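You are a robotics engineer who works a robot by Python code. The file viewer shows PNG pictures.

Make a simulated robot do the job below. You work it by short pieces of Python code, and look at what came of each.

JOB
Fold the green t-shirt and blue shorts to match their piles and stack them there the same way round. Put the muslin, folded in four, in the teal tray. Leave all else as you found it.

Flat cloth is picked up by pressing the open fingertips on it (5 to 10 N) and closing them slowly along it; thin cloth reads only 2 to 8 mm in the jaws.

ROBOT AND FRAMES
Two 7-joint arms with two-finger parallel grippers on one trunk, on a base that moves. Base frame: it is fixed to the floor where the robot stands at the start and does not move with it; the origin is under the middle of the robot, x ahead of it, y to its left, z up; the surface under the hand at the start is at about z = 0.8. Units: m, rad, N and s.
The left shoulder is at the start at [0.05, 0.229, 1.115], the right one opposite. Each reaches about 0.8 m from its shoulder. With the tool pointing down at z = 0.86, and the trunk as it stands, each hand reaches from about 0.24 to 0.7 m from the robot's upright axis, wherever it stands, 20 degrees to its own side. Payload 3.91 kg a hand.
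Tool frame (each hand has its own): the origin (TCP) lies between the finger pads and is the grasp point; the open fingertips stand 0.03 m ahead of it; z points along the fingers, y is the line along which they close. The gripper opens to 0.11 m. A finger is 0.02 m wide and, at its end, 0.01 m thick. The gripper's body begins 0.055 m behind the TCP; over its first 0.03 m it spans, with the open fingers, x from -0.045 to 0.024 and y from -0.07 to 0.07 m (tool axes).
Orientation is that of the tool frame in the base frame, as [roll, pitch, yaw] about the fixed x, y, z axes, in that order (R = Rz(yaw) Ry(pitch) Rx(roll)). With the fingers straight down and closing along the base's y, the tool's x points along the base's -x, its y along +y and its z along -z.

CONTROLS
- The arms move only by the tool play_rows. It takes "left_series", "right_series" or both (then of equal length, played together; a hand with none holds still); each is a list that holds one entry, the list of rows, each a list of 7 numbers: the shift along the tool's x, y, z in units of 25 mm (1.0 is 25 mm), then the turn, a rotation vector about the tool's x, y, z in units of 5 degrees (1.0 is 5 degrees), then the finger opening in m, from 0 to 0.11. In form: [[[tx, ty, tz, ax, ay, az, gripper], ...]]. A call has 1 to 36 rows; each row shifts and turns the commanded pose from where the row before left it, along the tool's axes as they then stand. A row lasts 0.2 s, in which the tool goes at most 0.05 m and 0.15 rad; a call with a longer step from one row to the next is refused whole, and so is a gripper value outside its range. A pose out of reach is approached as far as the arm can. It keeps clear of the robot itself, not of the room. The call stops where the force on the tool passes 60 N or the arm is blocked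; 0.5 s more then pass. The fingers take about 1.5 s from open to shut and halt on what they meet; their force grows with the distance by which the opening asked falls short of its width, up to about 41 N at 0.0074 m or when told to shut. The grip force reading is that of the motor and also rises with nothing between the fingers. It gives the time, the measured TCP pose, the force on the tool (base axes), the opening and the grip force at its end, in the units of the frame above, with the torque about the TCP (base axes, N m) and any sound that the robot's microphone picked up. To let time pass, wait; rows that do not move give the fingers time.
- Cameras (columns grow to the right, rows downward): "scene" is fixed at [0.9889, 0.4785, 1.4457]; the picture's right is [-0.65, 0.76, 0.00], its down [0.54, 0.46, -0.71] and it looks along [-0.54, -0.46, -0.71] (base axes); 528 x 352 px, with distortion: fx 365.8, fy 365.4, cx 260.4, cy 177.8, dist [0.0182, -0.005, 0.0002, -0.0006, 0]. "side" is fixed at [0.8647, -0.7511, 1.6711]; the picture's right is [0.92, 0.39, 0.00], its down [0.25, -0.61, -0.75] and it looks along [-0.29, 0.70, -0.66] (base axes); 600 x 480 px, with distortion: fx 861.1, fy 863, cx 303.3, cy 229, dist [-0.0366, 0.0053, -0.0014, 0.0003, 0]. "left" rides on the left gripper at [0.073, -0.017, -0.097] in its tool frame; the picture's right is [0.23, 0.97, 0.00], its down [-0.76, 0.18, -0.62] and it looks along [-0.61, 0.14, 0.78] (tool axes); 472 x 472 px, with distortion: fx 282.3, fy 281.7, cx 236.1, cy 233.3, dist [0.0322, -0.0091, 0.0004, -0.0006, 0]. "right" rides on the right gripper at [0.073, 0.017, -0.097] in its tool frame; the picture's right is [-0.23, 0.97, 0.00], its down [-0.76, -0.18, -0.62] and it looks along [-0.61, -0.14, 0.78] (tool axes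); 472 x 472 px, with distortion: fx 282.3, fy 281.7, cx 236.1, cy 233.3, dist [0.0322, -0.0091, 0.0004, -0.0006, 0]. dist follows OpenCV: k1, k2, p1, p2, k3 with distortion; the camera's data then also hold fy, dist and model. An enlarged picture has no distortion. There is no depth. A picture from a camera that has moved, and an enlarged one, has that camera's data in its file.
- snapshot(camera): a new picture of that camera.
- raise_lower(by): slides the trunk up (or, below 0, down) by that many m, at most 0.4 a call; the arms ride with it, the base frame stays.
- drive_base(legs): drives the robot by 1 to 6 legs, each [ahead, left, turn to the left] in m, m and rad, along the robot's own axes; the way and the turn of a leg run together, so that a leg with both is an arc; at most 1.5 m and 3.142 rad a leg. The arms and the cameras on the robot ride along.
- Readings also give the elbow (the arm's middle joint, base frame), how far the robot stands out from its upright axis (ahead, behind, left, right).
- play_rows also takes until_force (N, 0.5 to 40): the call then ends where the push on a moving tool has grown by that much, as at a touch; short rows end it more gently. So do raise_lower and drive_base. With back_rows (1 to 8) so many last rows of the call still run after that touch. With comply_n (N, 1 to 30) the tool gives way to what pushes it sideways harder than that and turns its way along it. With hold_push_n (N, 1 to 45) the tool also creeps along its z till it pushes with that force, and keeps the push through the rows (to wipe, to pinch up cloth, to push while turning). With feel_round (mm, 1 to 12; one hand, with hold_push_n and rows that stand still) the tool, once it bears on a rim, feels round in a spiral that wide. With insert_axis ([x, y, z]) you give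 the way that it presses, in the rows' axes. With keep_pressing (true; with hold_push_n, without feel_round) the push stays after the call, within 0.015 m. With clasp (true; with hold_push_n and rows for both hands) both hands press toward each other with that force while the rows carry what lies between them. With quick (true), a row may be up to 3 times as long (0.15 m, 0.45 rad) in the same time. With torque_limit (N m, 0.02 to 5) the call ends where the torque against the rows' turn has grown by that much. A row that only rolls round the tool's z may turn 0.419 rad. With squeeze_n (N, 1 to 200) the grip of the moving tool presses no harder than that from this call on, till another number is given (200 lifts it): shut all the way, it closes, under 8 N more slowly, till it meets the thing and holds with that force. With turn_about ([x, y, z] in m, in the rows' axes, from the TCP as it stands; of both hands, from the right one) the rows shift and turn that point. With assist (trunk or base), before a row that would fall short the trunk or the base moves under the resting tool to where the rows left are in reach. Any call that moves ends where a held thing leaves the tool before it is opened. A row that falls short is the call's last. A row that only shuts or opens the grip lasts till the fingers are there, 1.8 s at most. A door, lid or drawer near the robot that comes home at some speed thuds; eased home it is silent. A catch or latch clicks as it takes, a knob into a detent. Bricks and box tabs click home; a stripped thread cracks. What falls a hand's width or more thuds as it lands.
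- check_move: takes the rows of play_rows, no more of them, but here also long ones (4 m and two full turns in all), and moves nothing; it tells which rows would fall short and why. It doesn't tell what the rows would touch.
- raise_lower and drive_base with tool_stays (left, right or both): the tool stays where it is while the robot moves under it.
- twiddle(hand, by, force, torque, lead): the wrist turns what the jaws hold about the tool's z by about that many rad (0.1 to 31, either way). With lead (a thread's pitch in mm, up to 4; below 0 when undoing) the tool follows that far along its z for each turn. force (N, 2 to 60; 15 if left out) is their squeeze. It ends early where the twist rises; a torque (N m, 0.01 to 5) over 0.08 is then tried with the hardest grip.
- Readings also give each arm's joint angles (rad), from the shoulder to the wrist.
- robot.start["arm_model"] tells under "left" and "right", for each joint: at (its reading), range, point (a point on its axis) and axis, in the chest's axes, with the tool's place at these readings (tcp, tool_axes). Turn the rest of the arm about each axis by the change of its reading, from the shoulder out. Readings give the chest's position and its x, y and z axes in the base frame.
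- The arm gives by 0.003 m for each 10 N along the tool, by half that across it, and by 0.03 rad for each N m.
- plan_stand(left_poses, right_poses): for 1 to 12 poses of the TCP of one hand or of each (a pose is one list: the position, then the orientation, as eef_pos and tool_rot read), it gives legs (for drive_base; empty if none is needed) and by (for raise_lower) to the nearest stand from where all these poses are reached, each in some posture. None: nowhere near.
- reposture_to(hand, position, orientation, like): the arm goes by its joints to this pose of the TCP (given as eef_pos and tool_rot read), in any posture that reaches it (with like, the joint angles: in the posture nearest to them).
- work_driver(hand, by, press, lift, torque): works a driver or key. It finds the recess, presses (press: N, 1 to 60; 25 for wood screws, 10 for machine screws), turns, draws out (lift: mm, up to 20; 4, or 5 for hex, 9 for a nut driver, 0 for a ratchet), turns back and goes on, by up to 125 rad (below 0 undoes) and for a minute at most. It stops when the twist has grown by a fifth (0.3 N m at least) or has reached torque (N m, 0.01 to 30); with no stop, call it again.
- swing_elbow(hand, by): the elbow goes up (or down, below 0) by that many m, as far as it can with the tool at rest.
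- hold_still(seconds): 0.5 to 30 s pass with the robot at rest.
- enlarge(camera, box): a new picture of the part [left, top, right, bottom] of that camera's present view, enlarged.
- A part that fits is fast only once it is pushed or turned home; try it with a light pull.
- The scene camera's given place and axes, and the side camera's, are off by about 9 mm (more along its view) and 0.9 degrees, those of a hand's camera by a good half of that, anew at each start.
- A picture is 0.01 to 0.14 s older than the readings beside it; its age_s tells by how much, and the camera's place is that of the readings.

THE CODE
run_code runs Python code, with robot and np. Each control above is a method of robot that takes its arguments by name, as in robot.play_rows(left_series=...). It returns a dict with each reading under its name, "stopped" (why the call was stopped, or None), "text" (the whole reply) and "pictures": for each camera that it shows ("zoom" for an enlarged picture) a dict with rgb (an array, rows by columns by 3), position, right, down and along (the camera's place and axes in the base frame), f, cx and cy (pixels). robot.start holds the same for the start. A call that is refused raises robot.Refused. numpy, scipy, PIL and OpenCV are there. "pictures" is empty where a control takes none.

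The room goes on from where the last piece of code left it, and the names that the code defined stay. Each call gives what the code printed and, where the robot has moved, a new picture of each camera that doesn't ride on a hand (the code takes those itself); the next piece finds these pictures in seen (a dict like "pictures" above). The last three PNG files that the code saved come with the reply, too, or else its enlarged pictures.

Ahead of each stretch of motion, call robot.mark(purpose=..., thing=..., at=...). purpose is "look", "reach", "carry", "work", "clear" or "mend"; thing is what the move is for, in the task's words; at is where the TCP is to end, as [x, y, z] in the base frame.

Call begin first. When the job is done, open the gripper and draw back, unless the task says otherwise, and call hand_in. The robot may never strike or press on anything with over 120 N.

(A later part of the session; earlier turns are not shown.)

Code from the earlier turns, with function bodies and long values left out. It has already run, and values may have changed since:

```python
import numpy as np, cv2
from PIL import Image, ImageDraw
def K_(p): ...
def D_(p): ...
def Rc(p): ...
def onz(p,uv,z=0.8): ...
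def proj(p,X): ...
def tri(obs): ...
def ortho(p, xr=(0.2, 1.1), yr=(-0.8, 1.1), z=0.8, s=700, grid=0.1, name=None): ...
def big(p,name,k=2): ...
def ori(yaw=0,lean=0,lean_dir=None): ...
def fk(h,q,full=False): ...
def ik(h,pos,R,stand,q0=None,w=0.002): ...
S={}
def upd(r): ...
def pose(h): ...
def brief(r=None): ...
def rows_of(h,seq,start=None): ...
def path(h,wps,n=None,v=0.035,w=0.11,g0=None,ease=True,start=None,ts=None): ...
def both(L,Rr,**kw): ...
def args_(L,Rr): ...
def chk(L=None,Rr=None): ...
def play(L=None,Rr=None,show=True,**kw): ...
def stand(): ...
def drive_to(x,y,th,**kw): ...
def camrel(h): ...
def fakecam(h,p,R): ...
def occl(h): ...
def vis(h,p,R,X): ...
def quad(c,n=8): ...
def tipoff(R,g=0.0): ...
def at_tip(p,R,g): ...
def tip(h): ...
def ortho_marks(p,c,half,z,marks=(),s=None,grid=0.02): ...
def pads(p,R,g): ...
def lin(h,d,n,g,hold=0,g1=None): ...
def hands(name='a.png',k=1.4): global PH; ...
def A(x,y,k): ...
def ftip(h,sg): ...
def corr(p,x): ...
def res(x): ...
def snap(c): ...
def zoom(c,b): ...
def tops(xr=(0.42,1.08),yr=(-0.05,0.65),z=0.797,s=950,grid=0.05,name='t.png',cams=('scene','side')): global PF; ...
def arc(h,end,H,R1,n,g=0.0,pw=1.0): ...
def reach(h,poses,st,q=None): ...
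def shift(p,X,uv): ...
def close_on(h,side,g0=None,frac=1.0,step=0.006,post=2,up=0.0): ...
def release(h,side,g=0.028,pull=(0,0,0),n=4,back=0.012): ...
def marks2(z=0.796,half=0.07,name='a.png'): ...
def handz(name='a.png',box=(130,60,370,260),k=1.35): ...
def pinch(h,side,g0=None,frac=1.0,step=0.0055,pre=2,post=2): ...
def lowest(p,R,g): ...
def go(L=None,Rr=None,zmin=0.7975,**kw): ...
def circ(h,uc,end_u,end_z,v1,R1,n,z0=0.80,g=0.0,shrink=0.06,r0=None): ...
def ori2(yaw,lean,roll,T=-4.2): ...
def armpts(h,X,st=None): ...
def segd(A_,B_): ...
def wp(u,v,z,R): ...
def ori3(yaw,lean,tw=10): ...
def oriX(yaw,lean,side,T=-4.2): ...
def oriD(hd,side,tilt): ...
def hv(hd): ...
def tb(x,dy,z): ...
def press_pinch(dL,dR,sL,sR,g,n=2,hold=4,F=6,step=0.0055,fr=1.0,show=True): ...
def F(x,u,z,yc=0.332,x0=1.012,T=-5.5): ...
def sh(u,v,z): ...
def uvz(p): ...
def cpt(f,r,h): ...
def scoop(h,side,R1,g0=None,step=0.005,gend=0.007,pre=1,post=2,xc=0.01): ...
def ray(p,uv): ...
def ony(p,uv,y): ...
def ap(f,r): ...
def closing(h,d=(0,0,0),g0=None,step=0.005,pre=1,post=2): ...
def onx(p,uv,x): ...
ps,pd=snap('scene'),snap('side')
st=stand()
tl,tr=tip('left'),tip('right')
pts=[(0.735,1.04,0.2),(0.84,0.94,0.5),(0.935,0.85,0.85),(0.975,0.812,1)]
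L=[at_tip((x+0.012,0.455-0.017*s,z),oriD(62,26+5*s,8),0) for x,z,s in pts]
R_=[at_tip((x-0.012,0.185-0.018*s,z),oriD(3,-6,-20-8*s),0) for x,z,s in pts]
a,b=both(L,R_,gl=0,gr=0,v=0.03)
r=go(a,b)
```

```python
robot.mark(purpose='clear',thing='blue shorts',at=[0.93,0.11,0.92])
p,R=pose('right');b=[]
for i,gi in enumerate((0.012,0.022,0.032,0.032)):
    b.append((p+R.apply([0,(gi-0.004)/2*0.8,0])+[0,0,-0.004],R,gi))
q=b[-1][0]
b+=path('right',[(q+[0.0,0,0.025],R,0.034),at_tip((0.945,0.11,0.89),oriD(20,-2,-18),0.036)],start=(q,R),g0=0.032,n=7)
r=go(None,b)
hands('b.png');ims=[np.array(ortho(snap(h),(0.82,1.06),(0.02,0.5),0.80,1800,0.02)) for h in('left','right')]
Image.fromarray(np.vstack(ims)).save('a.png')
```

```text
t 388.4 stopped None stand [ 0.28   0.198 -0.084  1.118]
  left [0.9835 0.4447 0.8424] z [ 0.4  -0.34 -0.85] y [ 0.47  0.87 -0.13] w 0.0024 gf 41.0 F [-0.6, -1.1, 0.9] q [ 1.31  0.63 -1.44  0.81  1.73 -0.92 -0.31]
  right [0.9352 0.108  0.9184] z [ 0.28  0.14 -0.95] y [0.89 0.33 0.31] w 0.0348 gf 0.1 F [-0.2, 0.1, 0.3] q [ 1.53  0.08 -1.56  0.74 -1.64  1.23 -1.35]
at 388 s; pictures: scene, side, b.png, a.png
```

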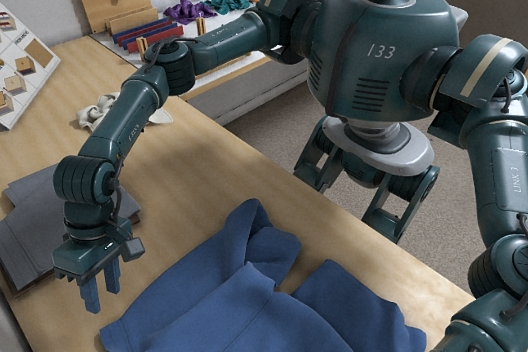

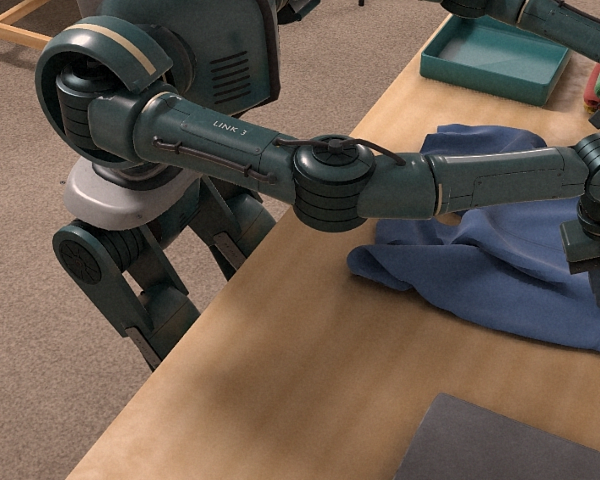

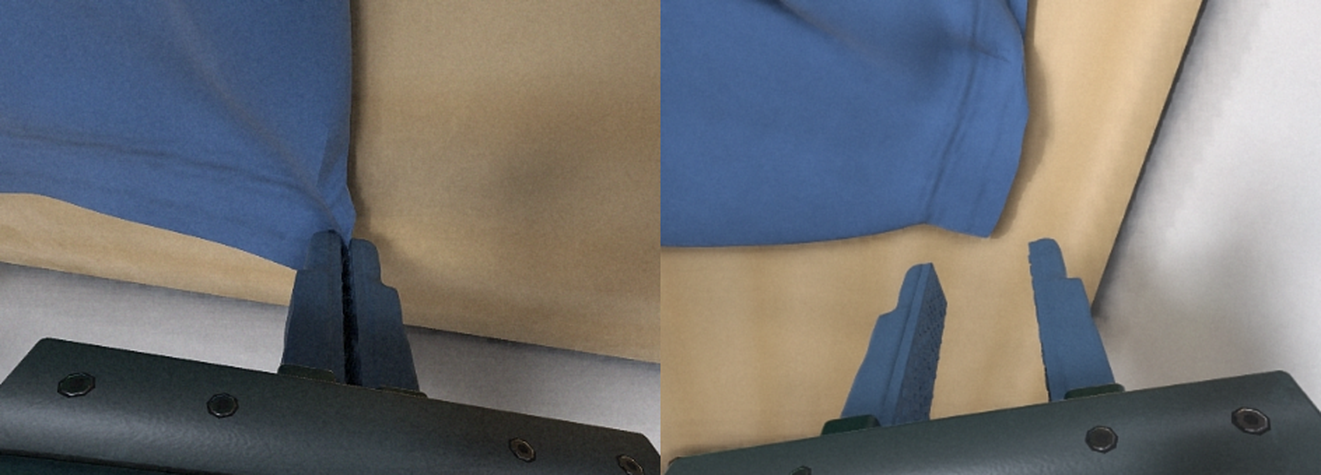

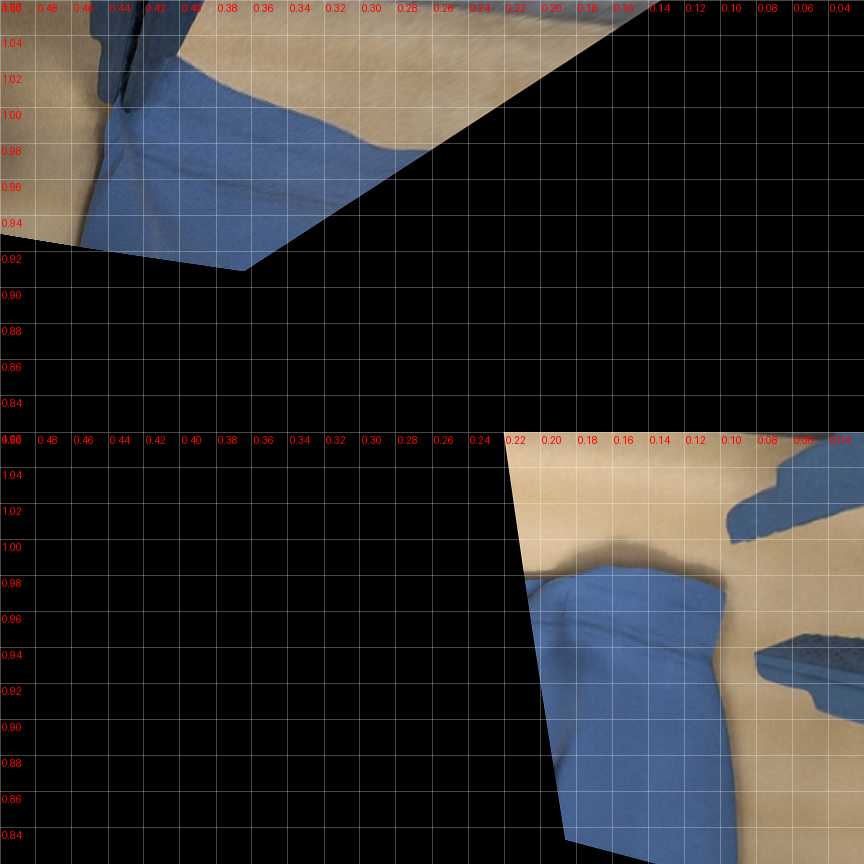

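```python
robot.mark(purpose='reach',thing='blue shorts',at=[0.945,0.105,0.83])
RR=oriD(95,26,-4)
b=path('right',[at_tip((0.945,0.105,0.87),oriD(58,12,-14),0.038),at_tip((0.947,0.109,0.832),RR,0.038)],g0=0.036)
print(len(b));r=go(None,b)
ortho_marks(snap('right'),tip('right'),0.06,0.802,pads(*pose('right'),S['right_width'])).save('a.png')
```

```text
16
t 392.1 stopped None stand [ 0.28   0.198 -0.084  1.118]
  left [0.9835 0.4447 0.8424] z [ 0.4  -0.34 -0.85] y [ 0.47  0.87 -0.13] w 0.0024 gf 41.1 F [-0.7, -1.2, 0.7] q [ 1.31  0.63 -1.44  0.81  1.73 -0.92 -0.31]
  right [0.9436 0.107  0.863 ] z [ 0.44  0.1  -0.89] y [-0.08  0.99  0.07] w 0.0377 gf 0.0 F [-0.7, 0.0, 0.4] q [ 1.47  0.13 -1.69  0.87 -1.79  0.99 -2.45]
at 392 s; pictures: scene, side, a.png
```

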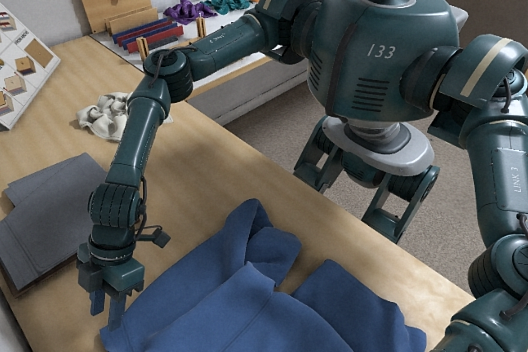

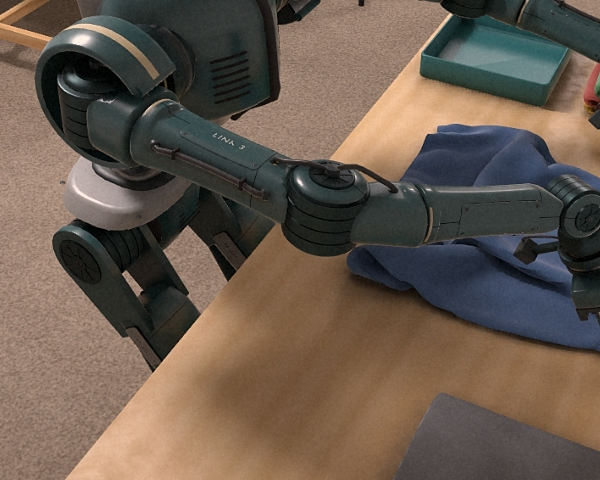

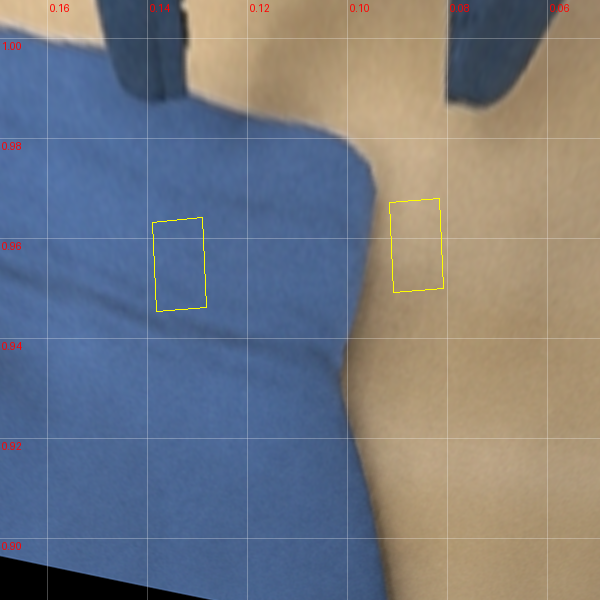

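```python
t=tip('right')
r=go(None,path('right',[at_tip((t[0]+0.001,t[1]-0.006,0.804),RR,0.038)],n=3))
r=press_pinch(None,(0,0,-0.006),0,1,0.038)
```

```text
t 393.1 stopped None stand [ 0.28   0.198 -0.084  1.118]
  left [0.9836 0.4447 0.8424] z [ 0.4  -0.34 -0.85] y [ 0.47  0.87 -0.13] w 0.0024 gf 41.0 F [-0.6, -1.1, 0.8] q [ 1.31  0.63 -1.44  0.81  1.73 -0.92 -0.31]
  right [0.9438 0.1006 0.8348] z [ 0.43  0.1  -0.9 ] y [-0.09  0.99  0.07] w 0.0377 gf 0.0 F [-0.3, 0.0, 0.5] q [ 1.42  0.12 -1.7   0.82 -1.8   0.95 -2.49]
t 394.5 stopped None stand [ 0.28   0.198 -0.084  1.118]
  left [0.9832 0.4447 0.8428] z [ 0.4  -0.34 -0.85] y [ 0.47  0.87 -0.13] w 0.0024 gf 40.8 F [-0.4, -1.1, 0.9] q [ 1.31  0.63 -1.44  0.8   1.73 -0.92 -0.31]
  right [0.9466 0.1012 0.8264] z [ 0.43  0.1  -0.9 ] y [-0.09  0.99  0.07] w 0.0377 gf 0.1 F [-1.3, -0.8, 5.1] q [ 1.4   0.1  -1.7   0.78 -1.79  0.93 -2.52]
[array([0.9505, 0.1037, 0.7951])]
t 396.4 stopped None stand [ 0.28   0.198 -0.084  1.118]
  left [0.9832 0.4446 0.8427] z [ 0.4  -0.34 -0.85] y [ 0.47  0.87 -0.13] w 0.0024 gf 40.8 F [-0.4, -1.2, 0.8] q [ 1.31  0.63 -1.44  0.81  1.73 -0.92 -0.31]
  right [0.9456 0.118  0.8272] z [ 0.43  0.1  -0.9 ] y [-0.09  0.99  0.06] w 0.0026 gf 41.4 F [-0.8, -1.3, 6.0] q [ 1.4   0.05 -1.7   0.76 -1.8   0.94 -2.49]
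[array([0.9496, 0.1204, 0.7959])]
at 396 s; pictures: scene, side, b.png, a.png
```

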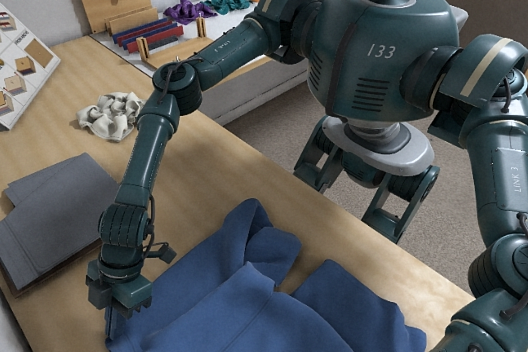

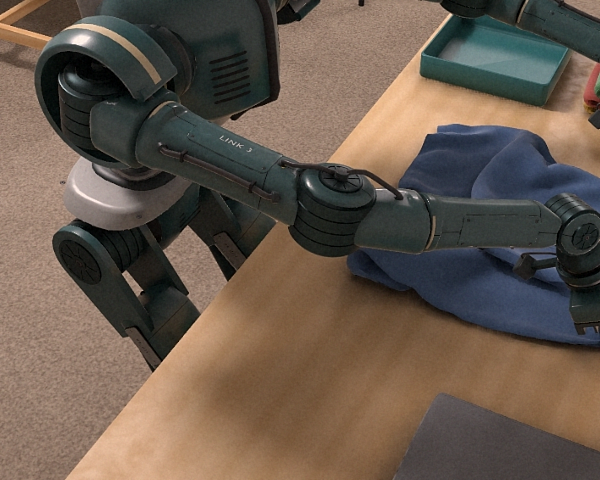

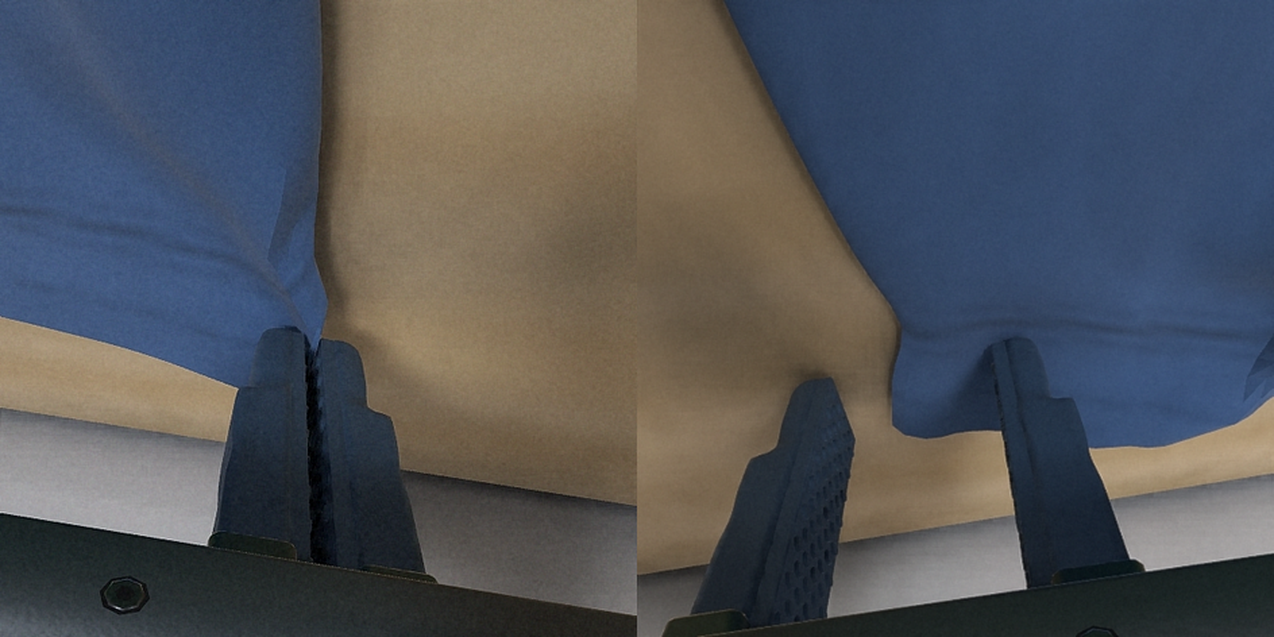

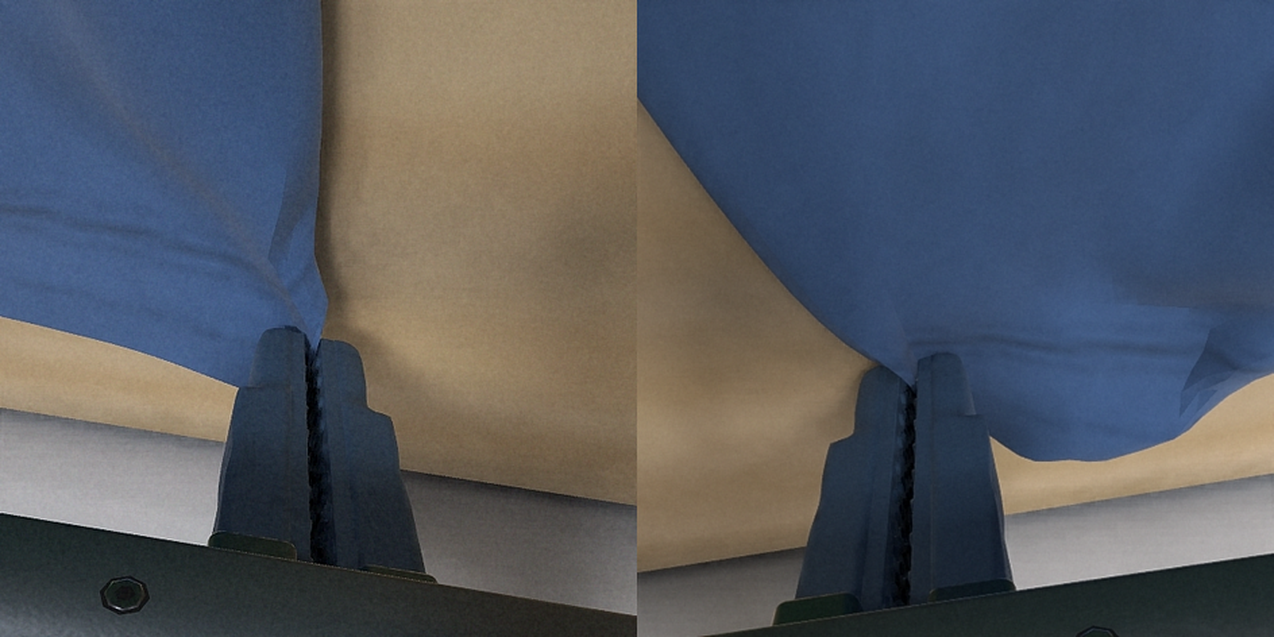

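```python
robot.mark(purpose='work',thing='blue shorts',at=[0.55,0.46,1.34])
def WP(x,z,yc,w=0.334,T=-4.6):
    a=np.radians(T);return (x-np.sin(a)*w/2,yc+np.cos(a)*w/2,z),(x+np.sin(a)*w/2,yc-np.cos(a)*w/2,z)
L=[];R_=[]
for x,z,yc,w,ln in[(0.95,0.86,0.277,0.328,30),(0.84,1.0,0.278,0.334,30),(0.68,1.14,0.285,0.335,24),(0.54,1.215,0.295,0.335,12)]:
    l,r_=WP(x,z,yc,w);L.append(at_tip(l,oriD(66,ln,8),0));R_.append(at_tip(r_,oriD(95,ln,-8),0))
a,b=both(L,R_,gl=0,gr=0,v=0.034)
print(len(a));r=go(a,b)
if r: upd(robot.raise_lower(by=0.095));brief()
big(snap('scene'),'b.png',2);big(snap('side'),'a.png',2);hands('t.png')
```

```text
23
NOT RUN: right hand would fall short: row 23 (row 23: the arm would meet the robot's body; short by 0.017 m and 0.017 rad; the last pose is in reach with the trunk moved by 0.05 m; with assist the robot looks for a place from which the rows are in reach)
at 396 s; pictures: scene, side, b.png, a.png, t.png
```

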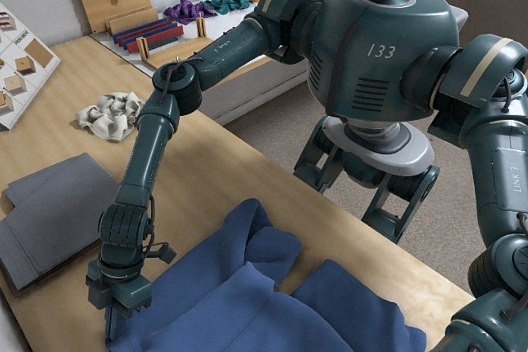

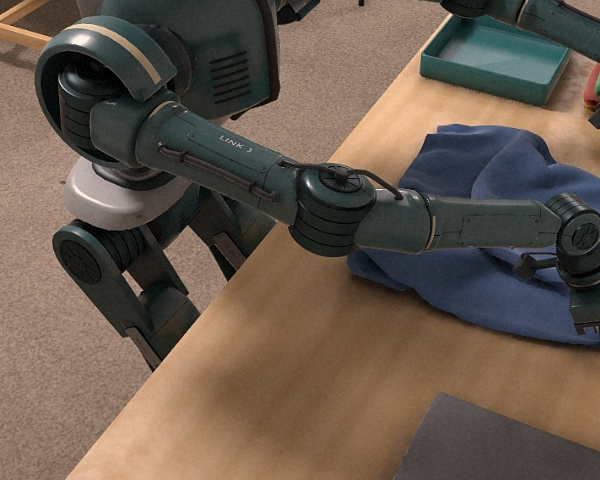

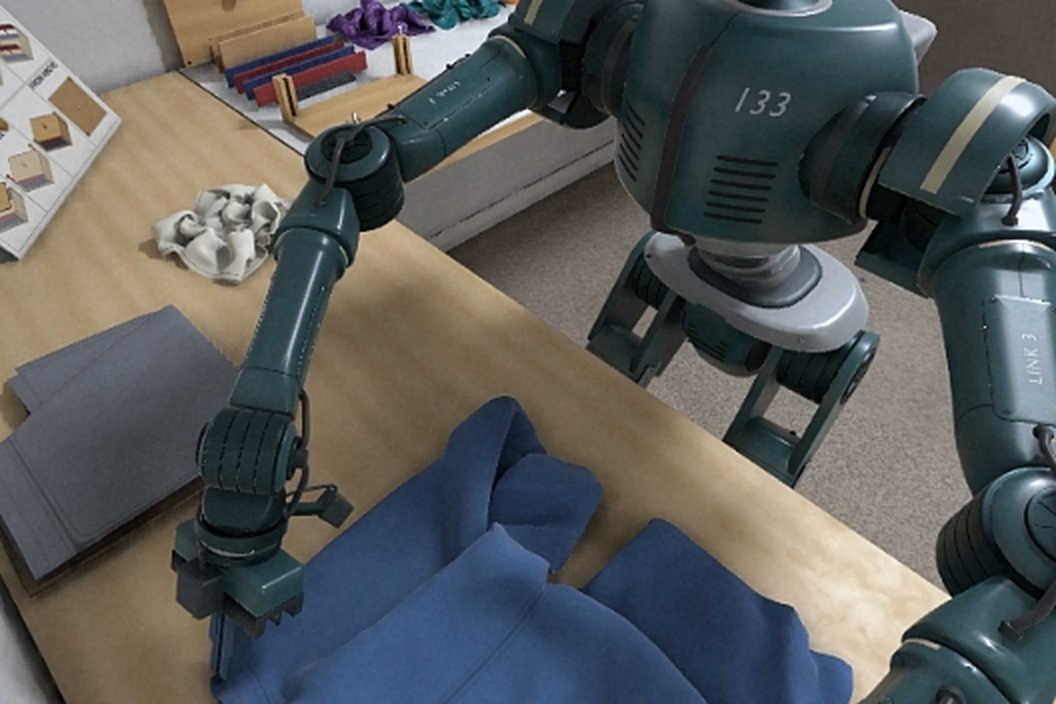

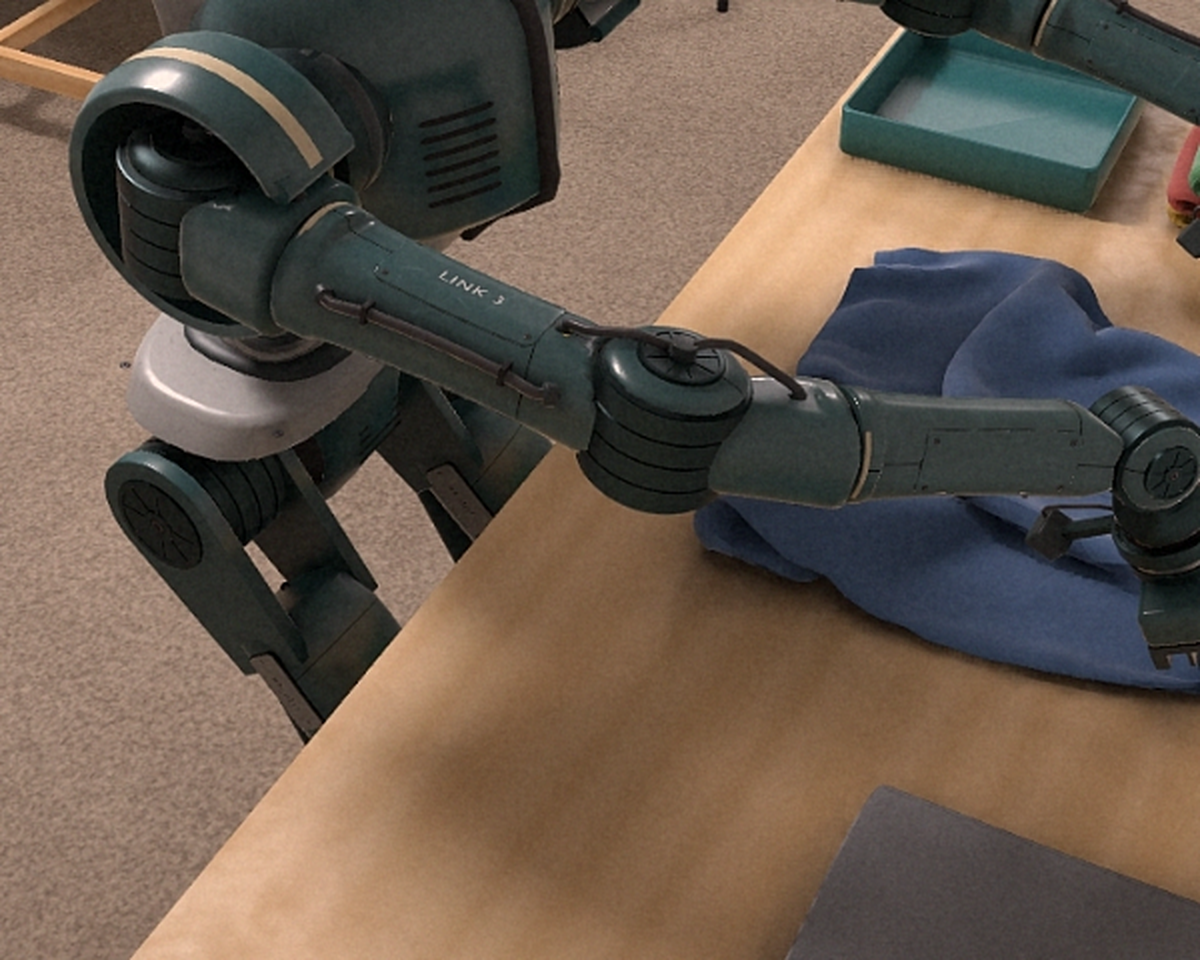

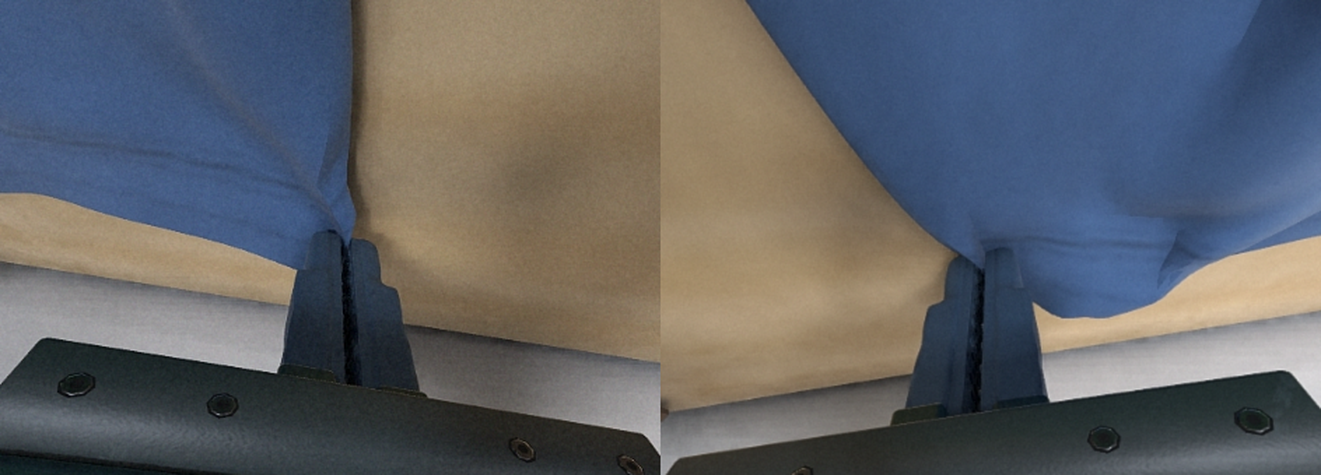

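```python
L=[];R_=[]
for x,z,yc,w,ln in[(0.95,0.86,0.277,0.328,30),(0.84,1.0,0.278,0.334,30),(0.70,1.13,0.28,0.335,26),(0.575,1.21,0.288,0.335,15)]:
    l,r_=WP(x,z,yc,w);L.append(at_tip(l,oriD(66,ln,8),0));R_.append(at_tip(r_,oriD(95,ln,-10),0))
a,b=both(L,R_,gl=0,gr=0,v=0.034)
print(len(a));r=go(a,b)
if r: 
    upd(robot.raise_lower(by=0.095));brief()
    big(snap('scene'),'b.png',2);big(snap('side'),'a.png',2);hands('t.png')
```

```text
22
t 401.3 stopped None stand [ 0.28   0.198 -0.084  1.12 ]
  left [0.5918 0.4602 1.2406] z [ 0.18 -0.23 -0.96] y [ 0.4   0.91 -0.14] w 0.0024 gf 41.0 F [-0.1, -1.2, -0.7] q [ 2.33  1.21 -1.3   1.95  2.26 -2.01  0.73]
  right [0.5644 0.1145 1.2397] z [ 0.24  0.19 -0.95] y [-0.08  0.98  0.17] w 0.0026 gf 40.9 F [0.1, 1.0, -0.9] q [ 2.25  0.55 -1.2   1.92 -0.96  1.74 -1.69]
t 403.0 stopped None stand [ 0.28   0.198 -0.084  1.214]
  left [0.592  0.4602 1.3342] z [ 0.18 -0.23 -0.96] y [ 0.4   0.91 -0.14] w 0.0024 gf 41.1 F [-0.1, -1.3, -0.9] q [ 2.33  1.21 -1.3   1.95  2.26 -2.01  0.73]
  right [0.5657 0.1149 1.3336] z [ 0.24  0.19 -0.95] y [-0.08  0.98  0.18] w 0.0026 gf 41.0 F [-0.2, 0.5, -0.8] q [ 2.25  0.54 -1.21  1.92 -0.96  1.74 -1.7 ]
at 404 s; pictures: scene, side, b.png, a.png, t.png
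```

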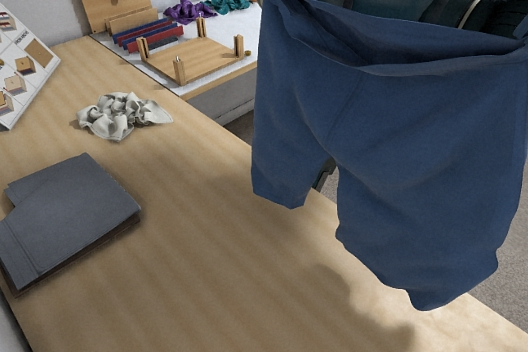

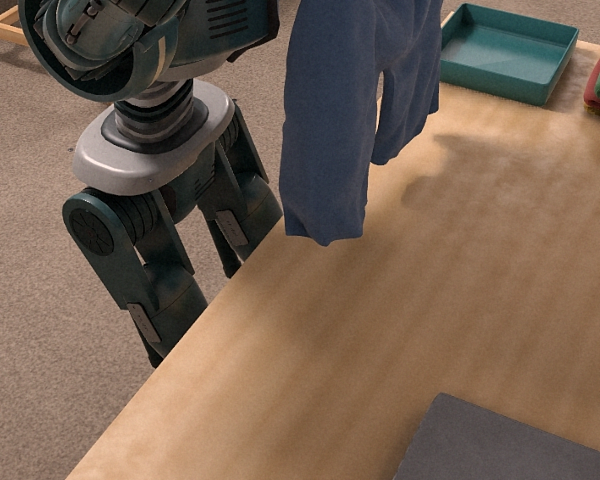

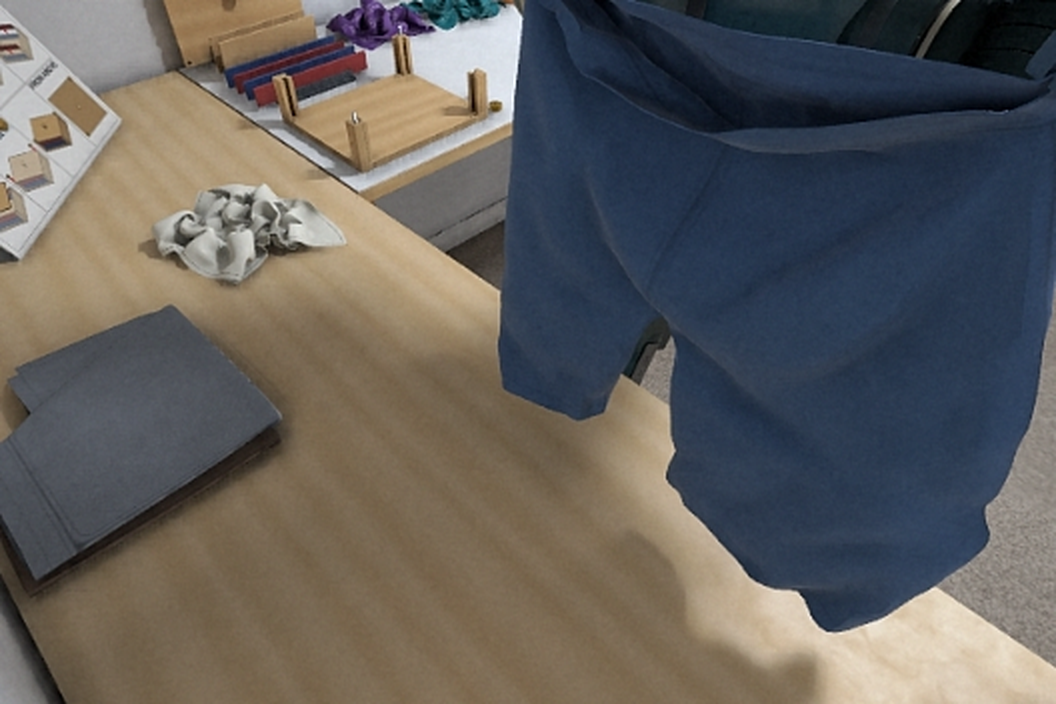

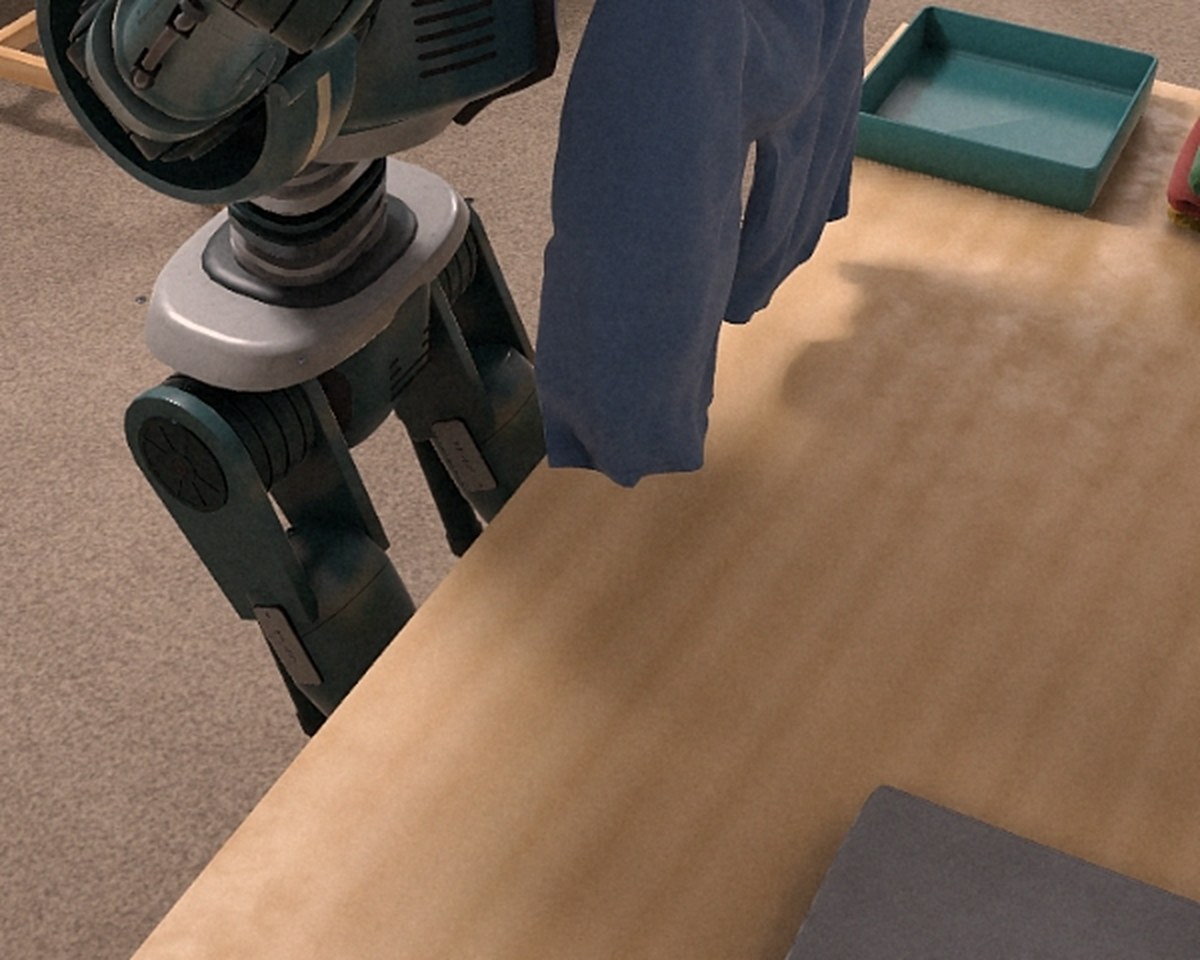

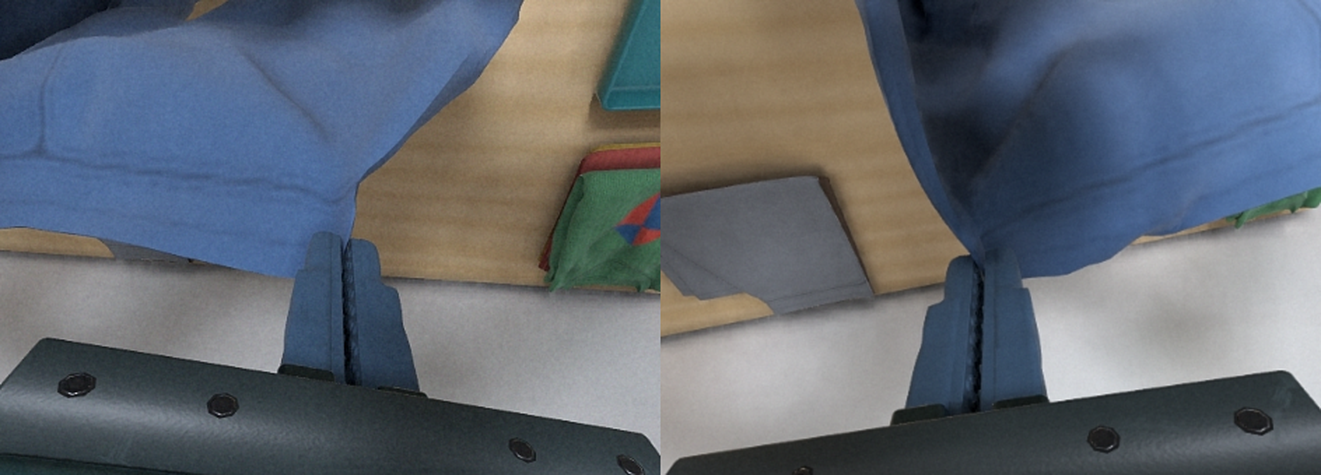

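```python
robot.mark(purpose='work',thing='blue shorts',at=[1.0,0.44,0.845])
L=[];R_=[]
for x,z,yc,w,ln in[(0.60,1.30,0.287,0.337,22),(0.63,1.265,0.286,0.338,28),(0.70,1.215,0.284,0.338,36)]:
    l,r_=WP(x,z,yc,w);L.append(at_tip(l,oriD(66,ln,10),0));R_.append(at_tip(r_,oriD(113,ln,-18),0))
a,b=both(L,R_,gl=0,gr=0,v=0.022)
print(len(a));r=go(a,b)
if r: 
    upd(robot.raise_lower(by=-0.095));brief()
    big(snap('scene'),'b.png',2);big(snap('side'),'a.png',2)
```

```text
12
t 407.8 stopped None stand [ 0.28   0.198 -0.084  1.214]
  left [0.7064 0.4604 1.2451] z [ 0.48 -0.37 -0.8 ] y [ 0.4   0.9  -0.18] w 0.0024 gf 40.9 F [-0.4, -1.7, 0.0] q [ 2.01  1.41 -1.38  2.09  1.85 -1.43  0.49]
  right [0.6808 0.1036 1.2447] z [ 0.44  0.46 -0.77] y [-0.37  0.87  0.31] w 0.0026 gf 41.4 F [-0.6, 0.7, -1.3] q [ 1.84  0.76 -1.23  2.09 -1.47  1.31 -2.1 ]
t 409.6 stopped None stand [ 0.28   0.198 -0.084  1.12 ]
  left [0.7062 0.4607 1.1509] z [ 0.48 -0.37 -0.8 ] y [ 0.4   0.9  -0.18] w 0.0024 gf 41.0 F [-0.4, -1.9, 0.5] q [ 2.06  1.41 -1.43  2.09  1.86 -1.42  0.49]
  right [0.6793 0.1029 1.1508] z [ 0.44  0.46 -0.77] y [-0.37  0.87  0.31] w 0.0026 gf 41.2 F [-0.4, 1.0, -1.2] q [ 1.85  0.77 -1.24  2.1  -1.46  1.3  -2.1 ]
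at 410 s; pictures: scene, side, b.png, a.png
```

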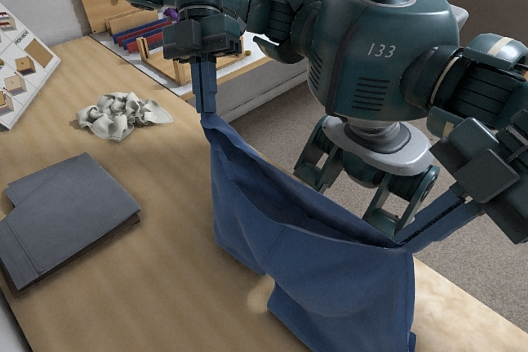

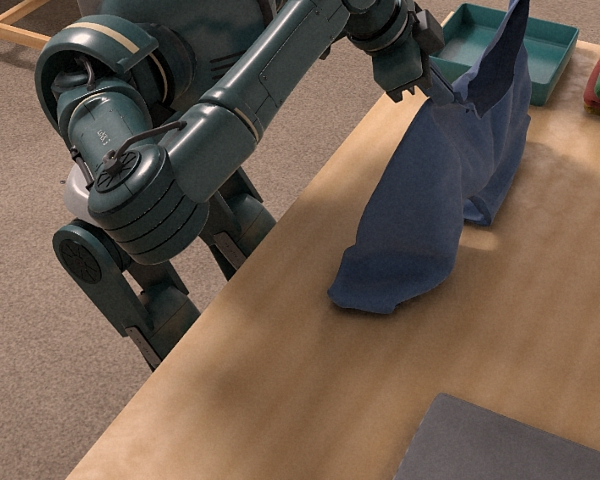

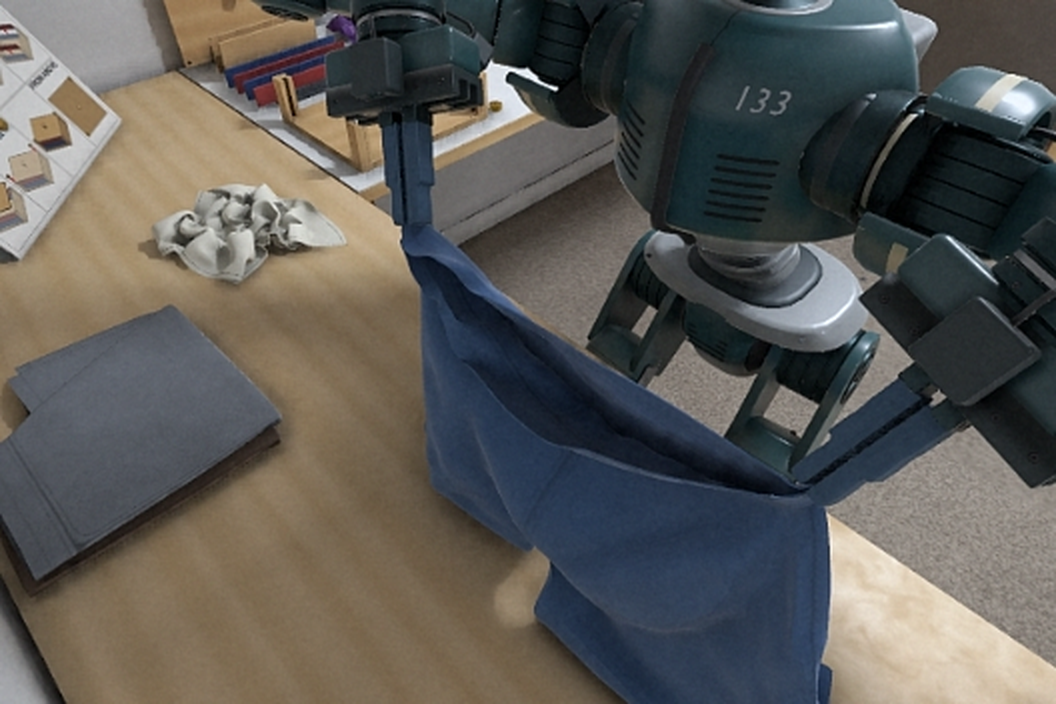

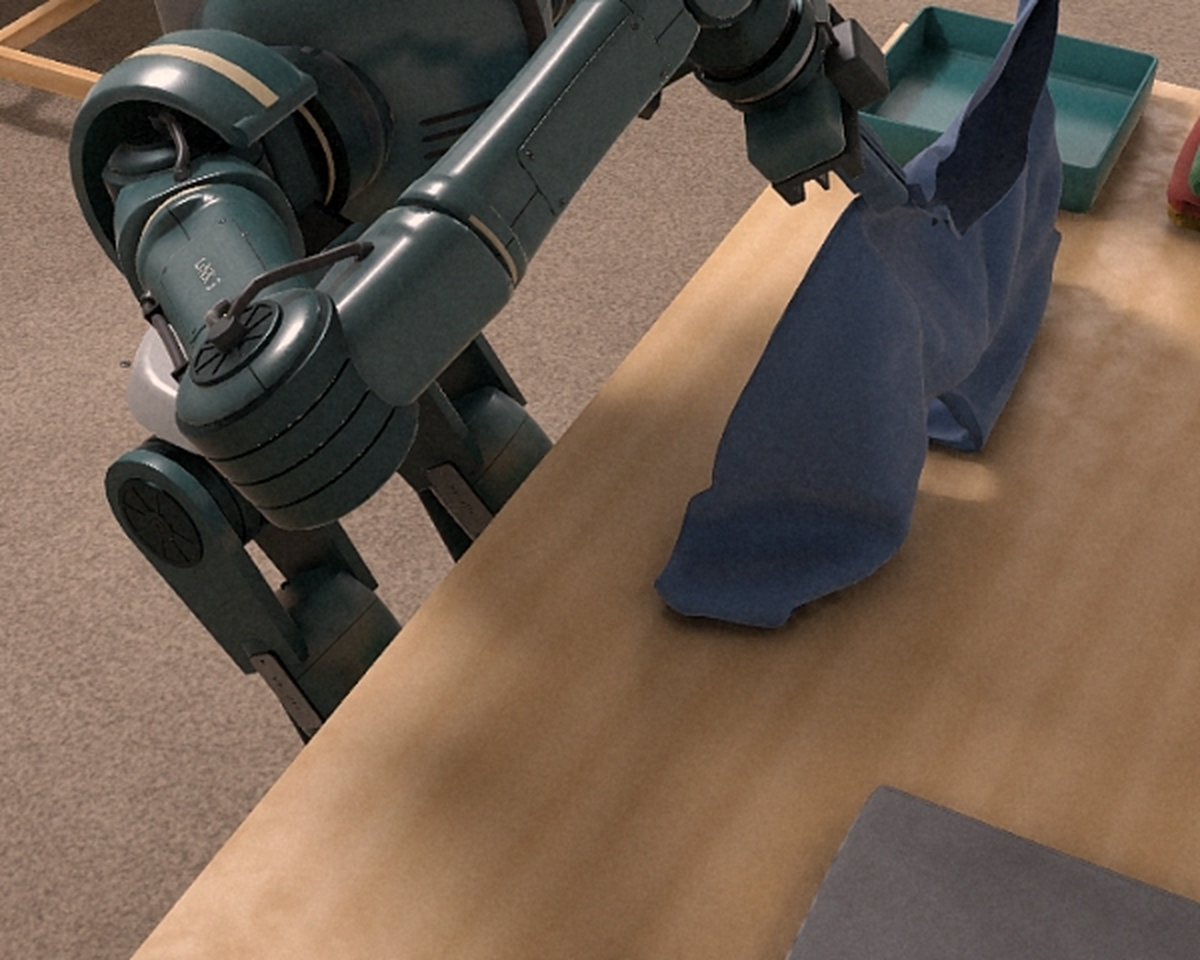

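```python
L=[];R_=[]
for x,z,yc,w,ln,hd in[(0.775,1.05,0.28,0.338,38,112),(0.87,0.945,0.275,0.338,36,108),(0.945,0.855,0.27,0.338,33,102),(0.975,0.812,0.268,0.338,31,97)]:
    l,r_=WP(x,z,yc,w);L.append(at_tip(l,oriD(66,ln,8),0));R_.append(at_tip(r_,oriD(hd,ln,-18+(112-hd)*0.5),0))
a,b=both(L,R_,gl=0,gr=0,v=0.03)
print(len(a));r=go(a,b)
hands('b.png');tops(xr=(0.42,1.08),yr=(-0.1,0.65),s=1000)
```

```text
18
t 415.1 stopped None stand [ 0.28   0.198 -0.084  1.117]
  left [0.9849 0.4425 0.8427] z [ 0.43 -0.32 -0.85] y [ 0.41  0.9  -0.14] w 0.0024 gf 40.5 F [-0.5, -1.2, 0.9] q [ 1.39  0.64 -1.63  0.85  1.82 -0.83 -0.21]
  right [0.955  0.0929 0.8414] z [ 0.49  0.22 -0.84] y [-0.12  0.98  0.18] w 0.0026 gf 41.0 F [-0.6, -0.1, -0.2] q [ 1.36  0.2  -1.56  0.88 -1.84  0.86 -2.55]
at 415 s; pictures: scene, side, b.png, t.png
```

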